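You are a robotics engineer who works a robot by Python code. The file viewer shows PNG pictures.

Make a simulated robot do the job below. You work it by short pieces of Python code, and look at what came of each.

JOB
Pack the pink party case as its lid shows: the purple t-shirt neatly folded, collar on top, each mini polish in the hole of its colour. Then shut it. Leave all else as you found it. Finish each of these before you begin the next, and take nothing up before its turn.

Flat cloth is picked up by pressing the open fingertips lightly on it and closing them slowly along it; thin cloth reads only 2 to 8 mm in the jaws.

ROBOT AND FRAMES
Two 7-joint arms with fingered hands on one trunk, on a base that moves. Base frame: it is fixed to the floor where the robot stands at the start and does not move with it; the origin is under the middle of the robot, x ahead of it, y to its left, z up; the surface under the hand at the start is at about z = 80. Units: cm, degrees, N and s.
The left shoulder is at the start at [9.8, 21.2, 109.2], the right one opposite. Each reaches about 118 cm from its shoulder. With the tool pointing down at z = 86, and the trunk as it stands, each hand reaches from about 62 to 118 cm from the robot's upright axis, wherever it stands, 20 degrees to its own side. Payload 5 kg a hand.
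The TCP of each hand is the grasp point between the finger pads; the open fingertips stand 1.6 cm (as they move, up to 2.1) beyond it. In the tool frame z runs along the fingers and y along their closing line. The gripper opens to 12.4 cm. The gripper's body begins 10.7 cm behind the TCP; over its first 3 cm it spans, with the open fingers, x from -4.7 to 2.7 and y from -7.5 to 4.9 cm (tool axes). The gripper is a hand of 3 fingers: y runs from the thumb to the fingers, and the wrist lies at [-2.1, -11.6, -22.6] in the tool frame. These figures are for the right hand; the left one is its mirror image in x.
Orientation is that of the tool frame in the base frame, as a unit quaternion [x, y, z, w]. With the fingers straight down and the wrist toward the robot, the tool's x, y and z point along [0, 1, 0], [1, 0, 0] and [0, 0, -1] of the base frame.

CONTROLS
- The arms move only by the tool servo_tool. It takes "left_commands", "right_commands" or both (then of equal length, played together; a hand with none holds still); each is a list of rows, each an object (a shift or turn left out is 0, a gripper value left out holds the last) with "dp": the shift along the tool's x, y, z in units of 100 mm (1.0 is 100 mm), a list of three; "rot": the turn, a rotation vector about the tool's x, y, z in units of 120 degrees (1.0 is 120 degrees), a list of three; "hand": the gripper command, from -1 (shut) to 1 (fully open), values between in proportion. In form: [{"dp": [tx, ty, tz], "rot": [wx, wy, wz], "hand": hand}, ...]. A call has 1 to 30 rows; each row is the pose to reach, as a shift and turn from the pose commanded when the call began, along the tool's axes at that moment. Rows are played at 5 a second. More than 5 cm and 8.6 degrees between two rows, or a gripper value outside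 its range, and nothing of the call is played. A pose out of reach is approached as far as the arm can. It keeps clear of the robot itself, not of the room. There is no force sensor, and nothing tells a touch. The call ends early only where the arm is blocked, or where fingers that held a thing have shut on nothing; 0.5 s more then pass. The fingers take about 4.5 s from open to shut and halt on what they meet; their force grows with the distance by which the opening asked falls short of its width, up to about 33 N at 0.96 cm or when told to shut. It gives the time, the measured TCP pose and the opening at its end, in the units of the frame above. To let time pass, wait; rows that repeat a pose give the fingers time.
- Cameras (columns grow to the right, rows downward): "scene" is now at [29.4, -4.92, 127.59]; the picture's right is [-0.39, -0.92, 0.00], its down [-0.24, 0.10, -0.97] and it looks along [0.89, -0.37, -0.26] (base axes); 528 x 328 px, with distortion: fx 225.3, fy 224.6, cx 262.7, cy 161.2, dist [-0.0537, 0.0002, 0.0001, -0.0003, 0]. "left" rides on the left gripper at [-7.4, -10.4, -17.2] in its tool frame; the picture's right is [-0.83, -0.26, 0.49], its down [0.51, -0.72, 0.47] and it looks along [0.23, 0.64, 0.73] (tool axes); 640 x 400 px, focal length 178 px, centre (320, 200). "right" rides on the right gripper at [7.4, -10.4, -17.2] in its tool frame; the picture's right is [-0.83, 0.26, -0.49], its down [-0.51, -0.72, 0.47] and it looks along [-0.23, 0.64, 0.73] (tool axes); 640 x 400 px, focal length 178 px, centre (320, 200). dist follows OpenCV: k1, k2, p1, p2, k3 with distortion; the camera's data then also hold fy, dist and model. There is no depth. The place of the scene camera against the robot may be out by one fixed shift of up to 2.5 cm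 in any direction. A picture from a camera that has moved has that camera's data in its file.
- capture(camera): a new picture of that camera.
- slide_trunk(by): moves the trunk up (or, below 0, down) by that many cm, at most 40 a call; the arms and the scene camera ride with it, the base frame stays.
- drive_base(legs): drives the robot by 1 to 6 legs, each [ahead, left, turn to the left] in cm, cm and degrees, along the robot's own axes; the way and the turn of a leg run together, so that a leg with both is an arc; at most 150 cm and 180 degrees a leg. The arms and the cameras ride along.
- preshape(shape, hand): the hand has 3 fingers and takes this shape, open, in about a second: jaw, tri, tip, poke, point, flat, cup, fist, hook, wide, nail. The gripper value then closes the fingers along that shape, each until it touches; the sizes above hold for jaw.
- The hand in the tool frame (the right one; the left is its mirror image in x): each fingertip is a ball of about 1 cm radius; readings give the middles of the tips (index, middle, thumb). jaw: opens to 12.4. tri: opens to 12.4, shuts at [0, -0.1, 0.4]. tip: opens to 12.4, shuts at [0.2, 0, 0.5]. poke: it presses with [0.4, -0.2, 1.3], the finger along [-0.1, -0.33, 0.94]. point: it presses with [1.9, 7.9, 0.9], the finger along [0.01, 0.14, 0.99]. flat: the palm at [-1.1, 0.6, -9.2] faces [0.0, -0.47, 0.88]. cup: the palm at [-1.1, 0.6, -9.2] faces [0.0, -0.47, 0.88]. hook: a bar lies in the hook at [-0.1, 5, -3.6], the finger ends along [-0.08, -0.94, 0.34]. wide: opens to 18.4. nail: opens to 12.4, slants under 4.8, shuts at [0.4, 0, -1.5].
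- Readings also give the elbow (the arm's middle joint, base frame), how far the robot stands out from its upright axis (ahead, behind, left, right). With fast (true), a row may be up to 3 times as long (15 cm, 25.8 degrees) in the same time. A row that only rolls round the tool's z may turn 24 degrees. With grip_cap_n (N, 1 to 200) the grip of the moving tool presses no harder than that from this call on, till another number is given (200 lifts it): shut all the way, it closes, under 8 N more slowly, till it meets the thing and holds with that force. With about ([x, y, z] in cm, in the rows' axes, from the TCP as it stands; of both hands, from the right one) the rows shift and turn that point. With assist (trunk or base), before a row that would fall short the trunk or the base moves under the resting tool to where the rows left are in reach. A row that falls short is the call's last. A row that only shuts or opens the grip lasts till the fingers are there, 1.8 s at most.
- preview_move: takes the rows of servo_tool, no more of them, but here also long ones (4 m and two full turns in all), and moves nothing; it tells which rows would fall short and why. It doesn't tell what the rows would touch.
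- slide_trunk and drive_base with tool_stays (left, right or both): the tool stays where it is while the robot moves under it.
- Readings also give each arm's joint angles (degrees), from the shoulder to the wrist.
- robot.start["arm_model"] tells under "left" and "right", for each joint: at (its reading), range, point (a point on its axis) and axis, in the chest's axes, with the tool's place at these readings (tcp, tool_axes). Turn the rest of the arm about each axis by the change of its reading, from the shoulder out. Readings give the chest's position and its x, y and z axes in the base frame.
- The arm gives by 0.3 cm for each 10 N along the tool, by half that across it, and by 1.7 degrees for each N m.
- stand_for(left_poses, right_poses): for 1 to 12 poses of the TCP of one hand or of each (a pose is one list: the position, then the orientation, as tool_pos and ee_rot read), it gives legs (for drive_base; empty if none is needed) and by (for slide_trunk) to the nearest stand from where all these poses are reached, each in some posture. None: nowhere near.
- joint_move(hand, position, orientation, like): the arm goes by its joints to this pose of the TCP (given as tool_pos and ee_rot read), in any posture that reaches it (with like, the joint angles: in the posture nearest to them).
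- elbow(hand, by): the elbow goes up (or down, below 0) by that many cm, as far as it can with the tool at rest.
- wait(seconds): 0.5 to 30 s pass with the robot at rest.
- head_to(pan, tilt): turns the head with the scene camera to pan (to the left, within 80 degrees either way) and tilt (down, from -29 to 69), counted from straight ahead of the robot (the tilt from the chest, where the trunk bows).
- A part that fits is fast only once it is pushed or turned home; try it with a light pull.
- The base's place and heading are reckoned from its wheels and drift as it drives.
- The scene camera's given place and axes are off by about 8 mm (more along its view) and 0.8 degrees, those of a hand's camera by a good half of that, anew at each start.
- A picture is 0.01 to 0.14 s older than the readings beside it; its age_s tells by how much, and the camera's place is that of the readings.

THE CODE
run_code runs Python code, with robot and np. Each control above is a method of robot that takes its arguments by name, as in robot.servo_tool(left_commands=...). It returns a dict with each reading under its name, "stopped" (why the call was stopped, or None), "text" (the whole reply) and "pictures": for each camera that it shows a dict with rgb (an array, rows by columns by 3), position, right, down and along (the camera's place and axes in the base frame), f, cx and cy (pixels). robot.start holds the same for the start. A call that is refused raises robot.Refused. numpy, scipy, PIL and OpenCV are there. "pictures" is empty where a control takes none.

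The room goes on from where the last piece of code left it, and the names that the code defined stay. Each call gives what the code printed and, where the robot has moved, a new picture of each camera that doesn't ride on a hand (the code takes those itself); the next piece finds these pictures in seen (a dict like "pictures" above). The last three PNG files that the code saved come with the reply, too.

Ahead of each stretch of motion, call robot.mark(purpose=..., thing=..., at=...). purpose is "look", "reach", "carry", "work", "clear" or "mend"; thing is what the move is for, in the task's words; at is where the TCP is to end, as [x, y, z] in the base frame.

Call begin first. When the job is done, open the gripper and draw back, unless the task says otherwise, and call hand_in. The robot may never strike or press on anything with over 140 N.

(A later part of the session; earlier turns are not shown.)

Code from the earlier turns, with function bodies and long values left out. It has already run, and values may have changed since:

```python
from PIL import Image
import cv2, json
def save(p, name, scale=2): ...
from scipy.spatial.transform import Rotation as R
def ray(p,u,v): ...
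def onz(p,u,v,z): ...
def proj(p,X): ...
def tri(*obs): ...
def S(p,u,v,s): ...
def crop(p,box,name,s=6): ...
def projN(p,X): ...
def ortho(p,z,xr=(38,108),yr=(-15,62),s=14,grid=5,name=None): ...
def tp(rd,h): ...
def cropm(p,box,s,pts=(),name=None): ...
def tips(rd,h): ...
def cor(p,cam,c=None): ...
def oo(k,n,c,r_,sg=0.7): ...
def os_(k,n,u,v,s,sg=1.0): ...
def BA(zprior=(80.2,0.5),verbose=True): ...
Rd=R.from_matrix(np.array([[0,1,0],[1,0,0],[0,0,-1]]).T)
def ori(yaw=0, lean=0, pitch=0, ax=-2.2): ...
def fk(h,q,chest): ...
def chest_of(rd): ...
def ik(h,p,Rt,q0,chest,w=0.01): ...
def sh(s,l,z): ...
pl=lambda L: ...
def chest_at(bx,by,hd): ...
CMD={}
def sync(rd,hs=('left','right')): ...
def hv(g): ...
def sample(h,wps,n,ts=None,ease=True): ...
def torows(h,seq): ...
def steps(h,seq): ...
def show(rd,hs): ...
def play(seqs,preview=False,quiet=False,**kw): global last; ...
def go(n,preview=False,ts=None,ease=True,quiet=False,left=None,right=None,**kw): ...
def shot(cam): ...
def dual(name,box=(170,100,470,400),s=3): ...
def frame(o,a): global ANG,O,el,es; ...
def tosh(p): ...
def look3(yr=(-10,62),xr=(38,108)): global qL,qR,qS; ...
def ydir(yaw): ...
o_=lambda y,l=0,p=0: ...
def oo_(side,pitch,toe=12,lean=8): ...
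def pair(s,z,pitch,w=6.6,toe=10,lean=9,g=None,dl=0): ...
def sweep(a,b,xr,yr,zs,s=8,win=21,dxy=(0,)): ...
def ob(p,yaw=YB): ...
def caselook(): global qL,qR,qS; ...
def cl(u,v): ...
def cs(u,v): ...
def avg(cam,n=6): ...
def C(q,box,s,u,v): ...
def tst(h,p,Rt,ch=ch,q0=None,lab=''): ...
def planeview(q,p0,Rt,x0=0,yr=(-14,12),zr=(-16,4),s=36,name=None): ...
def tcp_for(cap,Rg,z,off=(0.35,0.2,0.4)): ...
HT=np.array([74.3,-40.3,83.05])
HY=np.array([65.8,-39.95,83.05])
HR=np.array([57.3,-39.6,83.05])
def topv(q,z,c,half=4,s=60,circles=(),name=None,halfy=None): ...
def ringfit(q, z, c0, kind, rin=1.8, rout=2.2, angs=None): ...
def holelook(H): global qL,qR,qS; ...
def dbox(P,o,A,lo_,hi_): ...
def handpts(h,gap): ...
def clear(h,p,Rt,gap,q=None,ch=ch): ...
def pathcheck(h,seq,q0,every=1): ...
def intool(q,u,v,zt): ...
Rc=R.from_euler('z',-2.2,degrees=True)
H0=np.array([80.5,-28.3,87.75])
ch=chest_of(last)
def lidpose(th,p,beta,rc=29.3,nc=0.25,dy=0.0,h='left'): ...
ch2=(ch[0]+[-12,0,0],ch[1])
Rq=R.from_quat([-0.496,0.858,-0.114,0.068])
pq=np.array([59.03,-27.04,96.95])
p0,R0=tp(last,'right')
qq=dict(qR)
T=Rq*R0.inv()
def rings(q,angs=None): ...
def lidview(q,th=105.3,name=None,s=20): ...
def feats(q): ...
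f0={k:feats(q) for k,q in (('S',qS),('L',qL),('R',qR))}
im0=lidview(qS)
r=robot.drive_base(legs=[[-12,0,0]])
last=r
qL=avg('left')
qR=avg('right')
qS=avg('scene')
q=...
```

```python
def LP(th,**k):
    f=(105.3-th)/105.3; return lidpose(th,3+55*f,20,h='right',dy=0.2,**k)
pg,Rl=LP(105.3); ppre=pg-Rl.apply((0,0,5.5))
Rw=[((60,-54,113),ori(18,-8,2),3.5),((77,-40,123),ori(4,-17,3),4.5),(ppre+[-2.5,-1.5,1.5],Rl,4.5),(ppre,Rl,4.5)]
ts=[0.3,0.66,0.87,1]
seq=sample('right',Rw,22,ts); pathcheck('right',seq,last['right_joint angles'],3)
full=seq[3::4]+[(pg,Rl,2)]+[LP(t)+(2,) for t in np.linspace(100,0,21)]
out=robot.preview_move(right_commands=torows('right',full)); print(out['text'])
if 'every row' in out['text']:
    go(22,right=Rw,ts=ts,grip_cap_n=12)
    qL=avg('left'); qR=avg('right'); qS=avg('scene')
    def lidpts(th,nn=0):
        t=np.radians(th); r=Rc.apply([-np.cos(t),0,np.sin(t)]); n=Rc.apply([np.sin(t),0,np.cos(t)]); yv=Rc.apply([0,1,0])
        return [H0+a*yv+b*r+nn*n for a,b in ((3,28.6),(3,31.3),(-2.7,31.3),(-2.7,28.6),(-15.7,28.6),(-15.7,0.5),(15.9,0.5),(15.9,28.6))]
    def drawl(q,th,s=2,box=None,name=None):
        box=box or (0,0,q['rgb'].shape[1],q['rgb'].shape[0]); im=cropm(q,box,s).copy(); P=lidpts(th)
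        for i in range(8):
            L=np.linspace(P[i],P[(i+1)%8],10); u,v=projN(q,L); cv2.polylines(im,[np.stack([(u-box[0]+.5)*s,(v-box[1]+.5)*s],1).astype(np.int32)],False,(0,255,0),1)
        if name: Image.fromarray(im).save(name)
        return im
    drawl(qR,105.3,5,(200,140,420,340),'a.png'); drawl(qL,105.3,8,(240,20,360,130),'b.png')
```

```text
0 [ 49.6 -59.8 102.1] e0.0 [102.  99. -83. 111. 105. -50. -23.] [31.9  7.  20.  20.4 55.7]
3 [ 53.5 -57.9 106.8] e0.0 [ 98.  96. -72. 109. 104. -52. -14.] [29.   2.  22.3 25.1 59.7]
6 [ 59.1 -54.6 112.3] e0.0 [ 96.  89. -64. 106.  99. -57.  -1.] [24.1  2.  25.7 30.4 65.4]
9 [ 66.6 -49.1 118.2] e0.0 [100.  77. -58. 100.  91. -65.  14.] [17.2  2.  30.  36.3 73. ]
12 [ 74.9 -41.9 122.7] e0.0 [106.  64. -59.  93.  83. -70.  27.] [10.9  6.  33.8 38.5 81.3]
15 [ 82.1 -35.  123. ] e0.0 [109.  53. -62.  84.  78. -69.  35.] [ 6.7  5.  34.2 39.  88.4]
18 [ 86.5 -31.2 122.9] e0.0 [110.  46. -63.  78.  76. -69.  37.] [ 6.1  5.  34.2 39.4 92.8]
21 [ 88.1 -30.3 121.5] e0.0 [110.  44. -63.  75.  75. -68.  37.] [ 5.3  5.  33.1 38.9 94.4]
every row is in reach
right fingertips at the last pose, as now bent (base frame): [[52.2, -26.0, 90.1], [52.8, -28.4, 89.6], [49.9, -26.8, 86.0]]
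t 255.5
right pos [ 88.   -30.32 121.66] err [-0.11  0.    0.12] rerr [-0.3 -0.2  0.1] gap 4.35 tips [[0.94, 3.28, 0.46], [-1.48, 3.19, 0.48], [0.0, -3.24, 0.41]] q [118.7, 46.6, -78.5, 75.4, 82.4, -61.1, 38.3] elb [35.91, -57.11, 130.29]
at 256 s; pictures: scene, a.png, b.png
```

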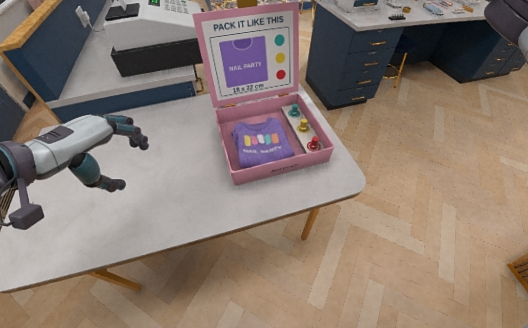

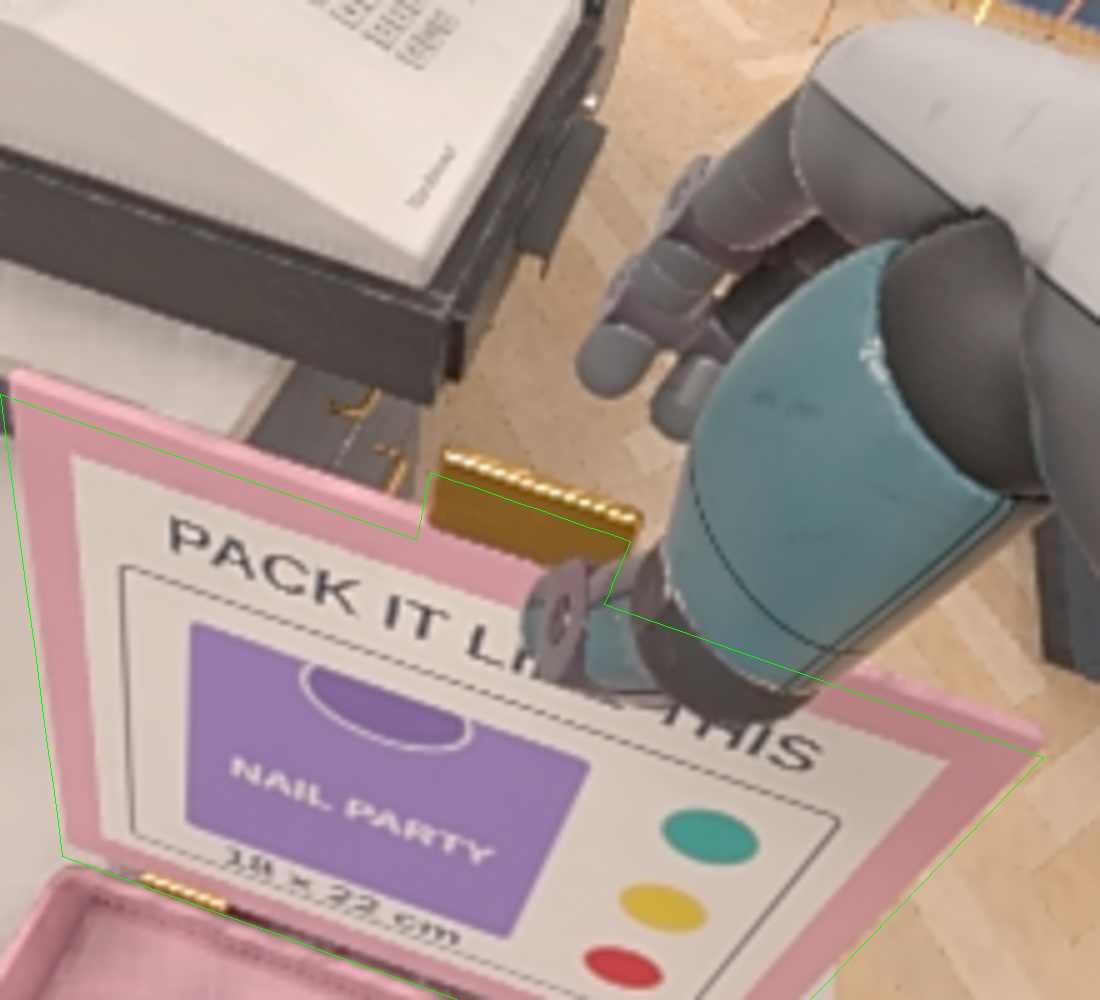

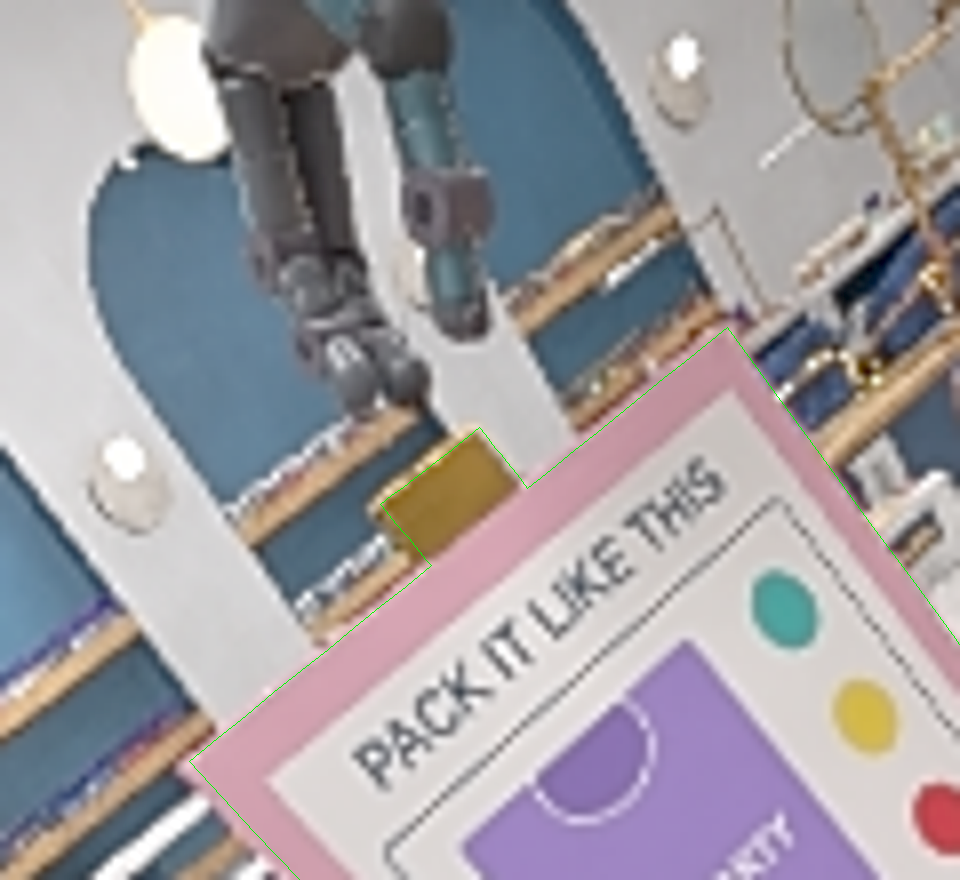

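```python
def LP(th,**k):
    f=(105.3-th)/105.3; return lidpose(th,3+55*f,20,h='right',dy=0.2,nc=0.45,**k)
pg,Rl=LP(105.3)
qS_b=qS; qL_b=qL
go(8,right=[(pg-Rl.apply((0,0,1.0)),Rl,3.0),(pg,Rl,1.7)],ts=[0.65,1])
pe,Re=LP(0)
robot.mark(purpose='work',thing='lid of the pink party case',at=list(map(float,pe)))
u=np.arange(1,13)/12; u=0.5*u+0.5*(3*u**2-2*u**3)
play({'right':[LP(105.3-33*x)+(1.7,) for x in u]})
qL=avg('left'); qR=avg('right'); qS=avg('scene')
drawl(qR,72.3,5,(200,140,420,340),'a.png'); drawl(qL,72.3,4,(250,0,500,230),'b.png')
Image.fromarray(np.hstack([ortho(qS_b,87.3,(45,85),(-50,-5),s=14),ortho(qS,87.3,(45,85),(-50,-5),s=14)])).save('c.png')
```

```text
t 257.6
right pos [ 88.53 -28.51 116.5 ] err [-0.11 -0.05  0.18] rerr [-0.3 -0.1 -0. ] gap 2.04 tips [[0.86, 1.77, 0.34], [-1.63, 1.84, 0.37], [0.0, -1.84, 0.34]] q [114.8, 45.9, -78.7, 76.7, 79.2, -57.7, 40.7] elb [36.4, -56.68, 127.91]
t 260.7
right pos [ 71.72 -27.81 116.23] err [-0.16  0.01  0.03] rerr [-0.1 -0.1  0.1] gap 1.6 tips [[0.76, 1.8, 0.54], [-1.61, 1.75, 0.46], [-0.01, -1.91, 0.36]] q [109.6, 67.6, -78.4, 116.8, 52.3, -48.7, 67.8] elb [22.08, -67.71, 125.9]
at 261 s; pictures: scene, a.png, b.png, c.png
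```

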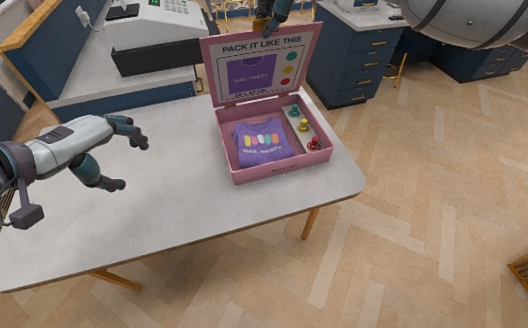

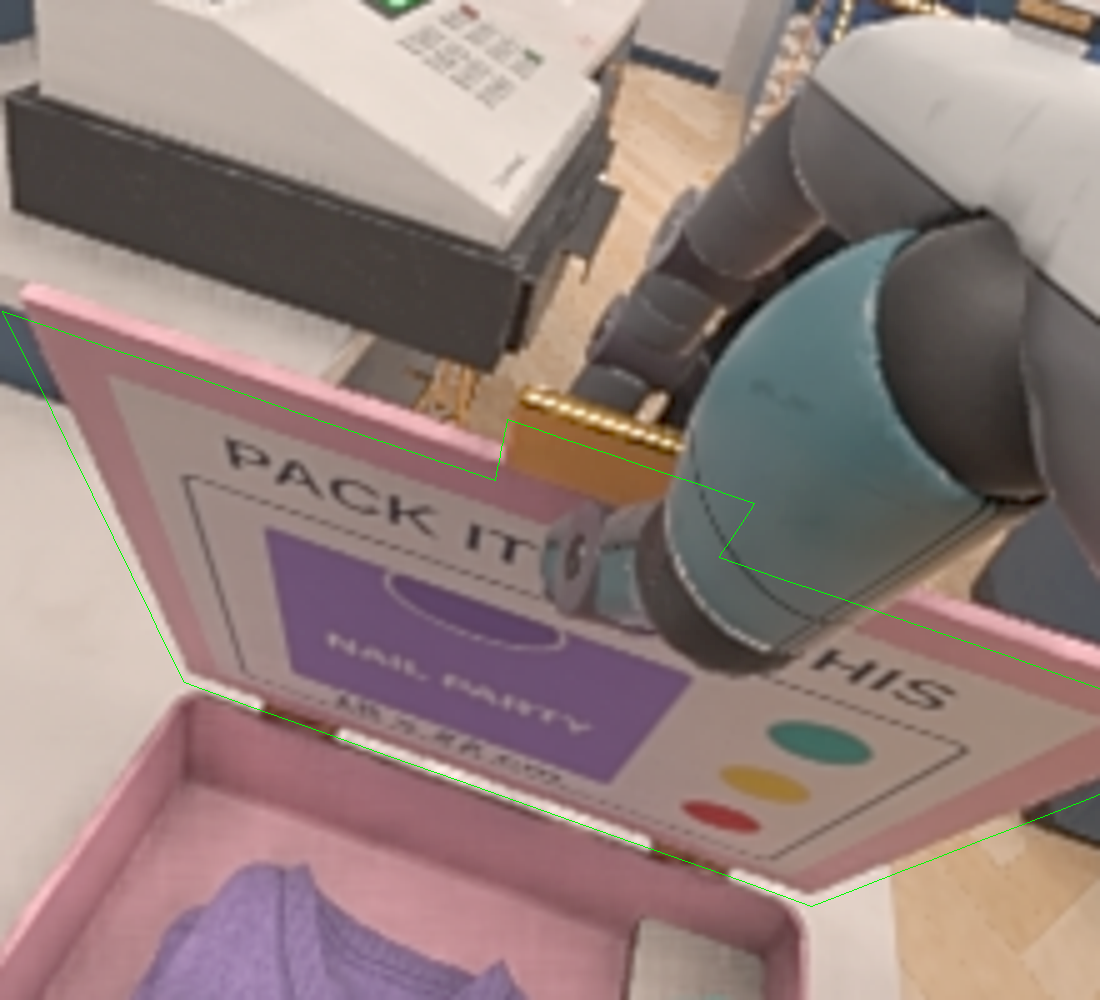

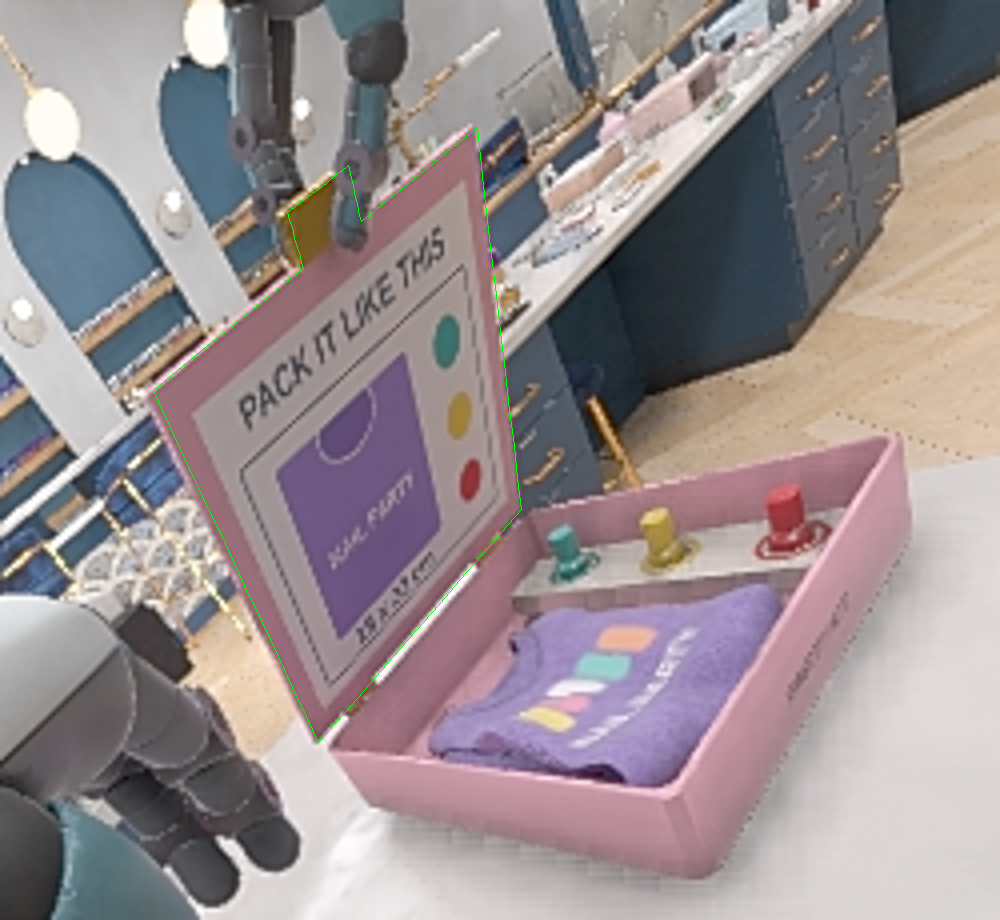

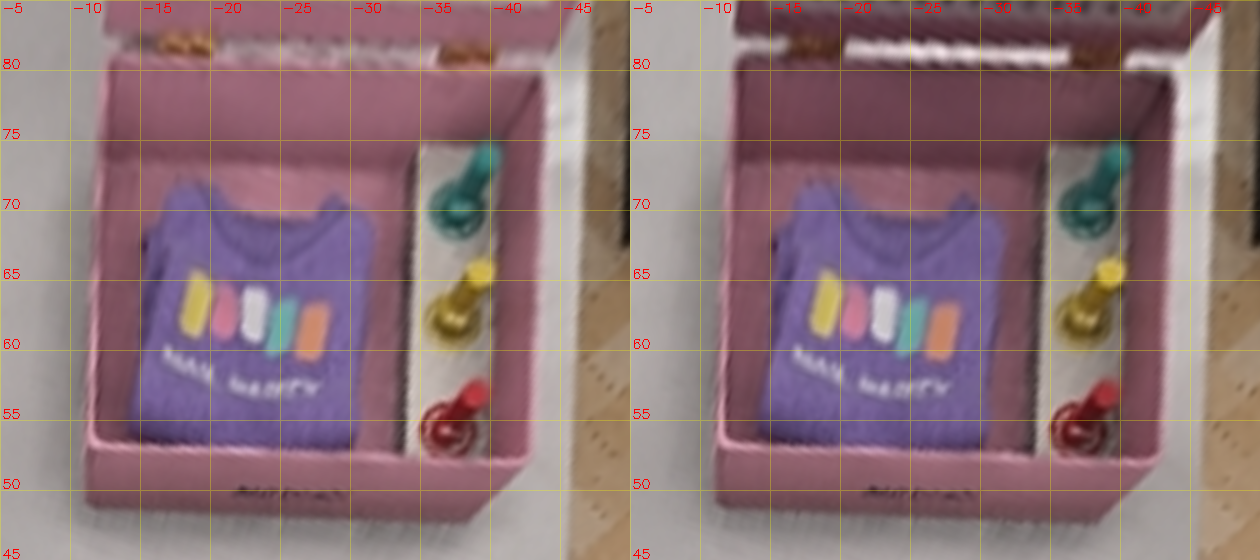

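```python
u=np.arange(1,23)/22; u=0.35*u+0.65*(3*u**2-2*u**3)
seq=[LP(72.3-69.8*x)+(1.7,) for x in u]
out=play({'right':seq},preview=True)
if 'every row' in out['text']:
    play({'right':seq})
    qL=avg('left'); qR=avg('right'); qS=avg('scene')
    drawl(qR,2.5,3,(120,100,520,400),'a.png'); cropm(qL,(320,90,500,230),6,name='b.png'); cropm(qS,(190,80,370,210),6,name='c.png')
```

```text
{'right': array([2.2, 2.2])}
every row is in reach
right fingertips at the last pose, as now bent (base frame): [[52.1, -26.1, 91.2], [52.7, -28.4, 90.7], [50.2, -26.9, 88.0]]
t 265.5
right pos [ 50.81 -26.96  89.8 ] err [-0.11  0.05  0.09] rerr [-0.  -0.1 -0. ] gap 1.84 tips [[0.76, 1.8, 0.54], [-1.61, 1.75, 0.46], [0.05, -1.85, 0.35]] q [64.0, 74.4, -93.4, 129.5, -71.4, -62.3, 136.4] elb [10.79, -70.0, 114.41]
at 266 s; pictures: scene, a.png, b.png, c.png
```

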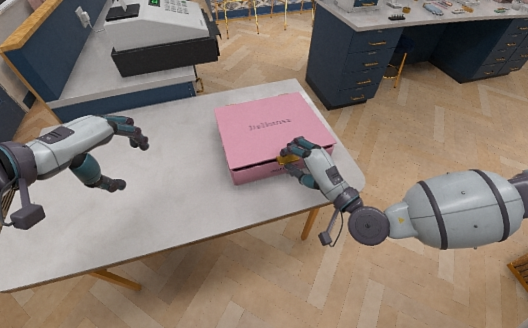

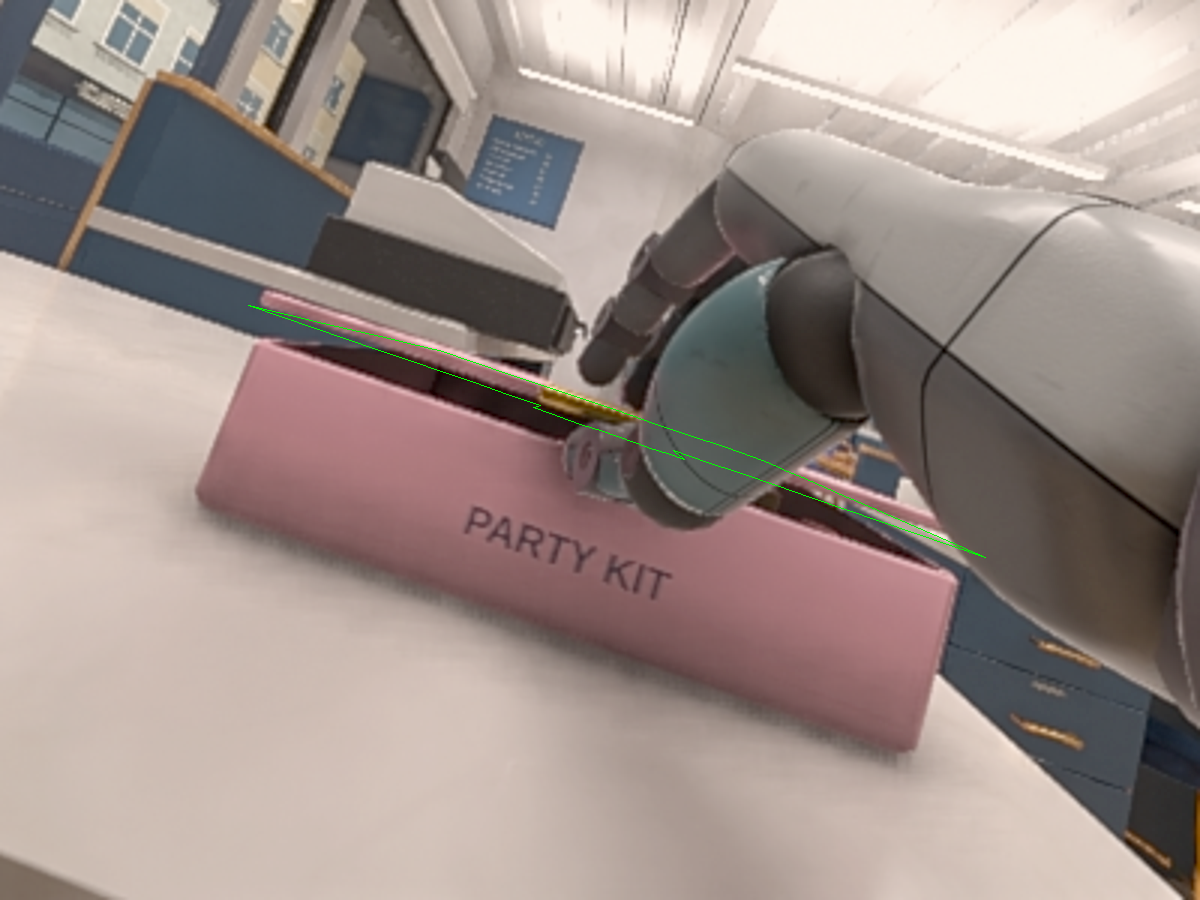

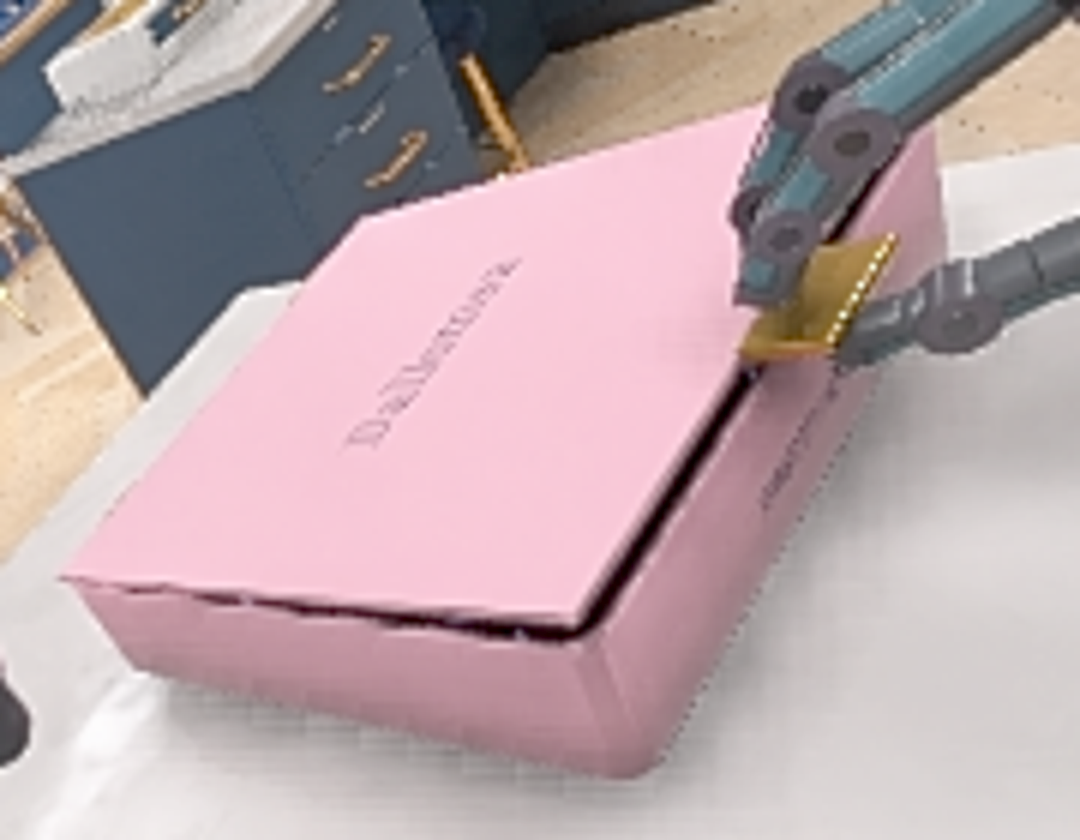

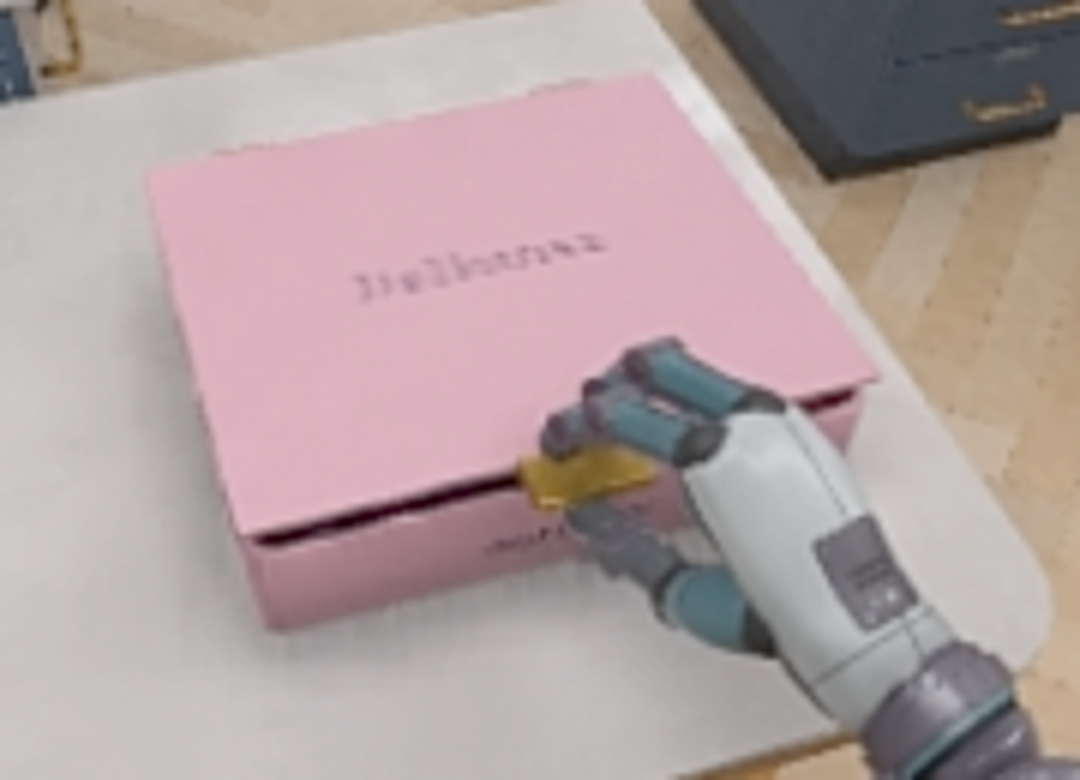

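```python
pc,Rcur=CMD['right']
go(7,right=[(pc+[0.35,0,-2.3],Rcur,1.7)])
qL=avg('left'); qR=avg('right')
cropm(qR,(170,160,470,370),4,name='a.png'); cropm(qL,(320,90,500,230),6,name='b.png')
```

```text
t 267.4
right pos [ 51.11 -27.07  87.94] err [-0.16 -0.06  0.53] rerr [-0.3 -1.  -0.3] gap 1.87 tips [[0.86, 1.78, 0.45], [-1.51, 2.05, 0.7], [0.05, -1.85, 0.35]] q [62.6, 72.7, -93.4, 126.7, -73.6, -63.3, 137.6] elb [11.32, -69.39, 113.09]
at 267 s; pictures: scene, a.png, b.png
```

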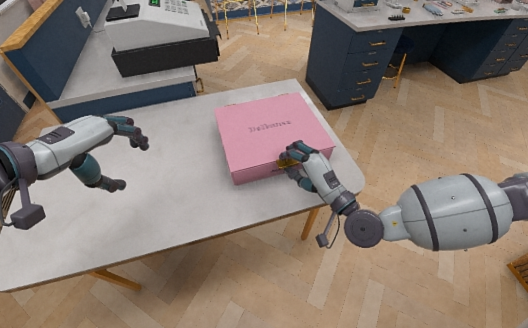

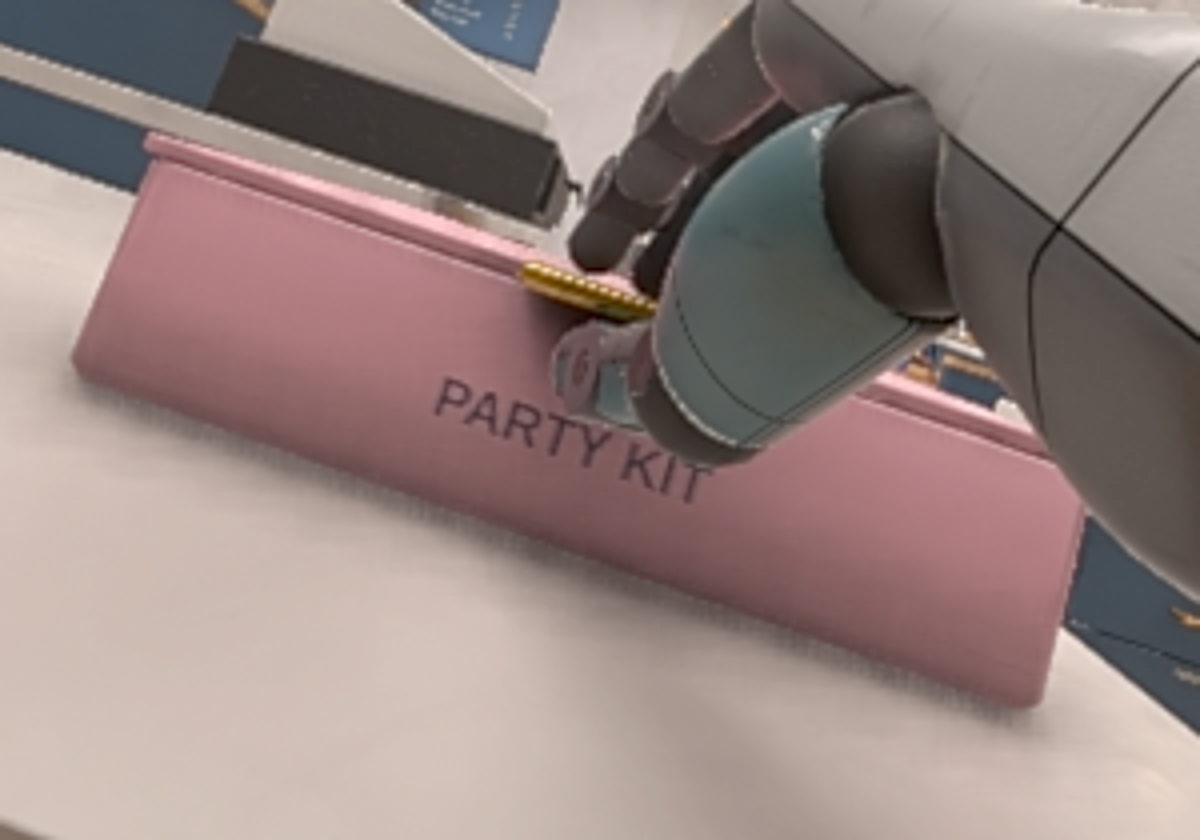

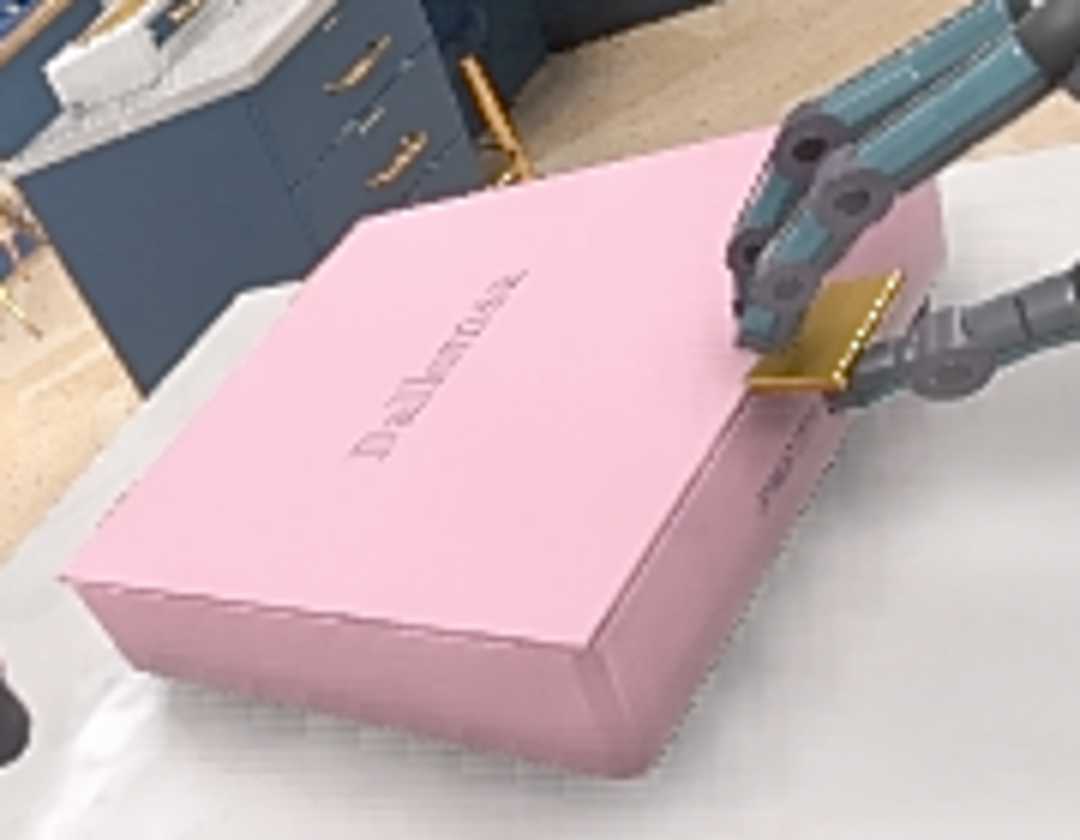

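```python
pc,Rcur=CMD['right']
robot.mark(purpose='clear',thing='lid of the pink party case',at=[40.0,-33.0,92.0])
go(14,right=[(pc+[-0.3,0,0.3],Rcur,3.2),(pc+[-4.5,-1.2,0.6],Rcur,5.0),(np.array([41.5,-32,90.5]),Rcur,8.0)],ts=[0.25,0.6,1],grip_cap_n=200)
qL=avg('left'); qR=avg('right'); qS=avg('scene')
cropm(qR,(170,160,420,330),5,name='a.png'); cropm(qL,(320,90,500,230),6,name='b.png'); save(qS,'c.png',2.5)
```

```text
t 270.8
right pos [ 41.42 -32.02  90.52] err [-0.08 -0.02  0.02] rerr [-0.1 -0.1 -0.1] gap 7.72 tips [[0.77, 4.82, 0.5], [-1.58, 4.85, 0.46], [-0.02, -5.05, 0.28]] q [55.6, 85.0, -95.4, 134.8, -82.9, -67.0, 143.4] elb [4.28, -72.2, 120.3]
at 271 s; pictures: scene, a.png, b.png, c.png
```

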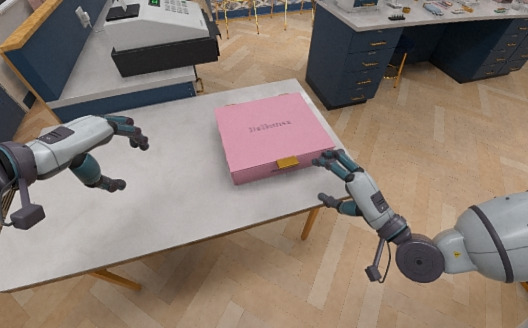

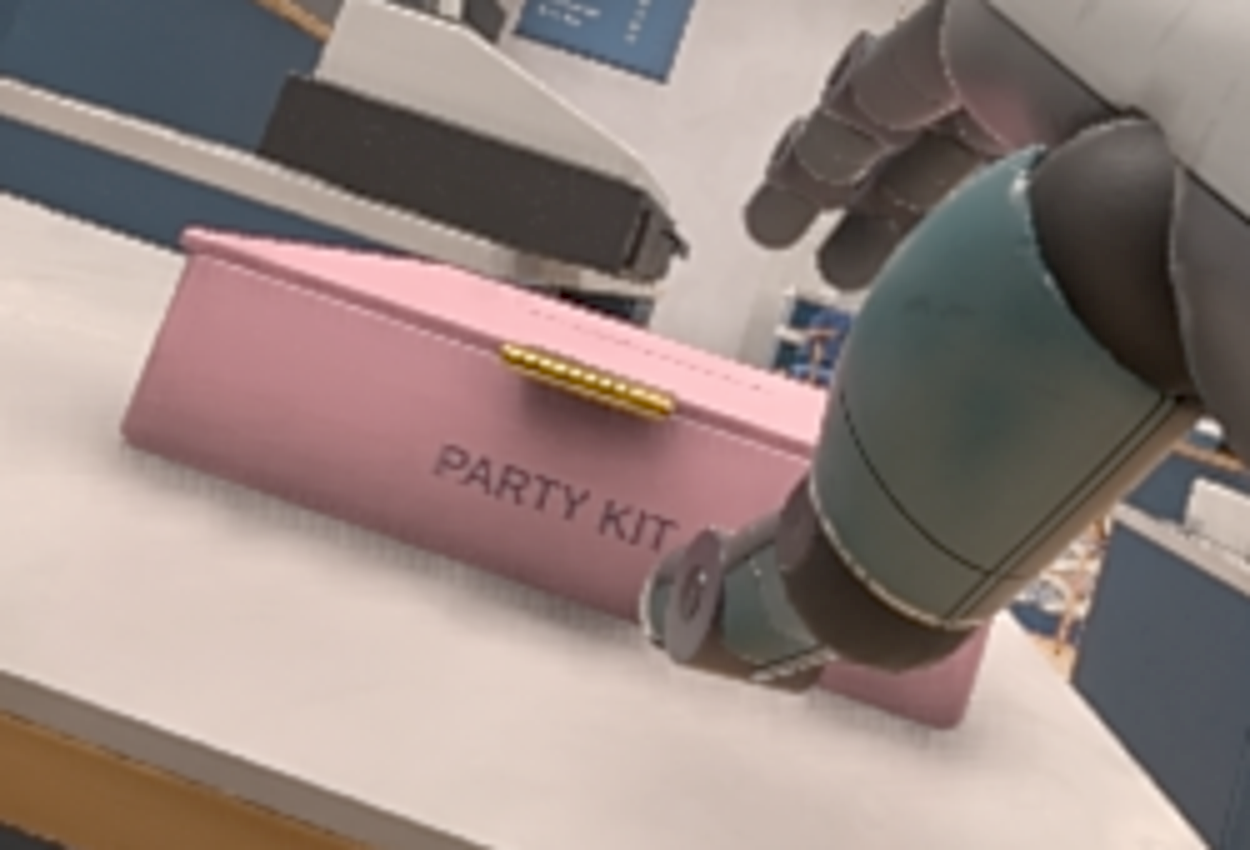

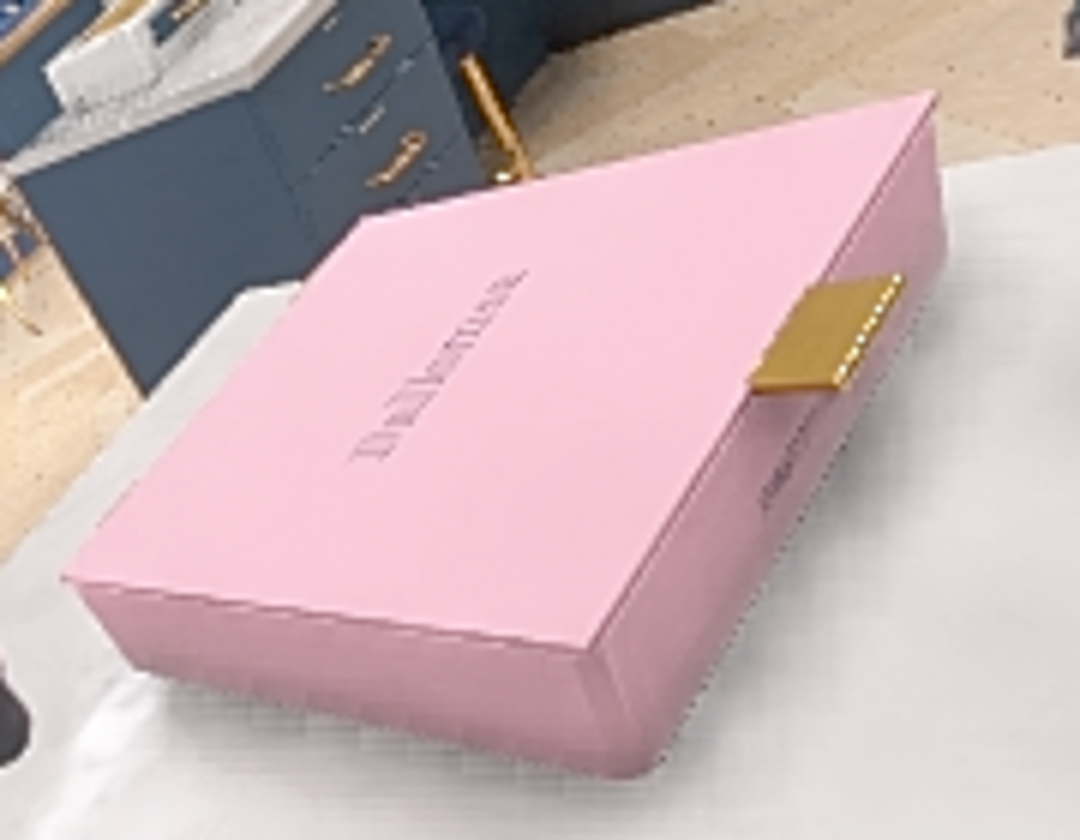

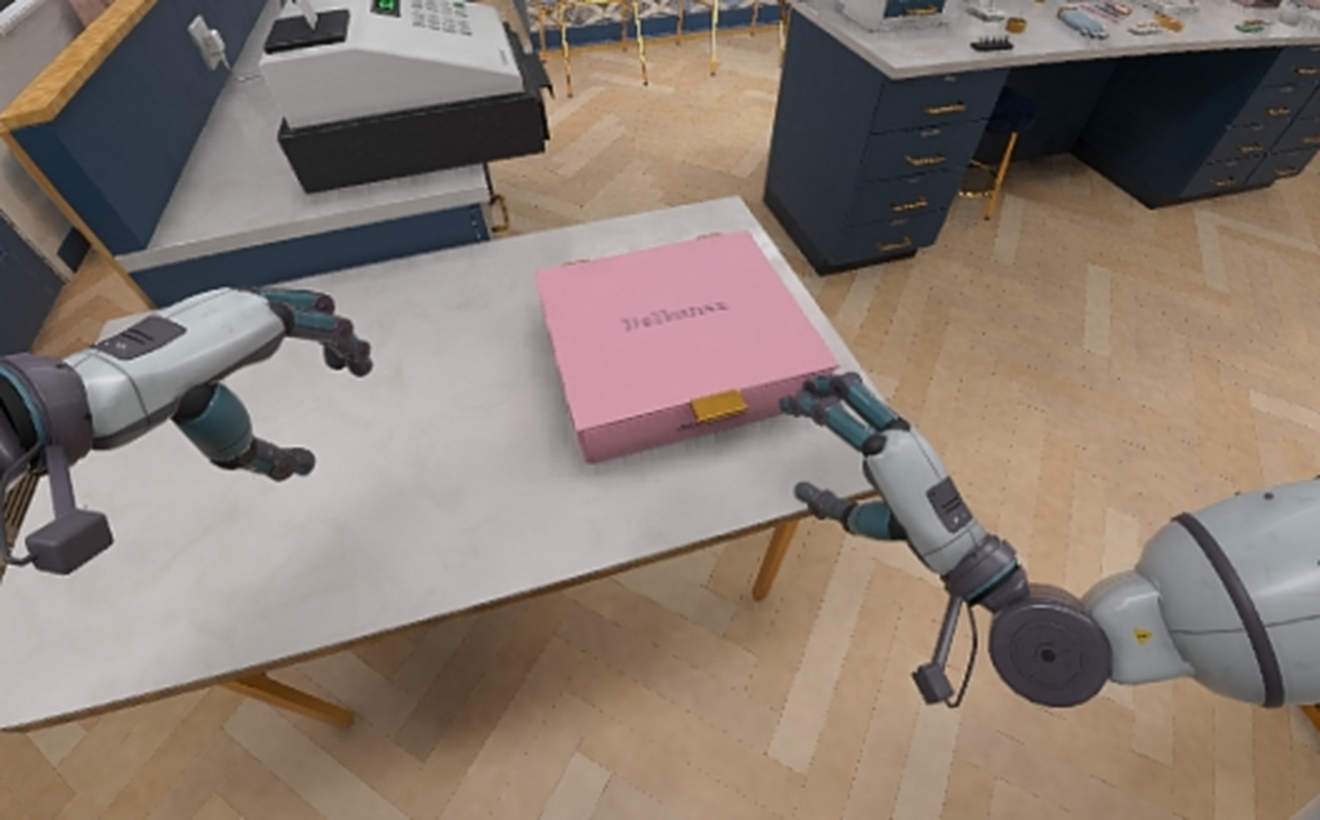

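Request:
hand_in()

```text
Handed in.
```

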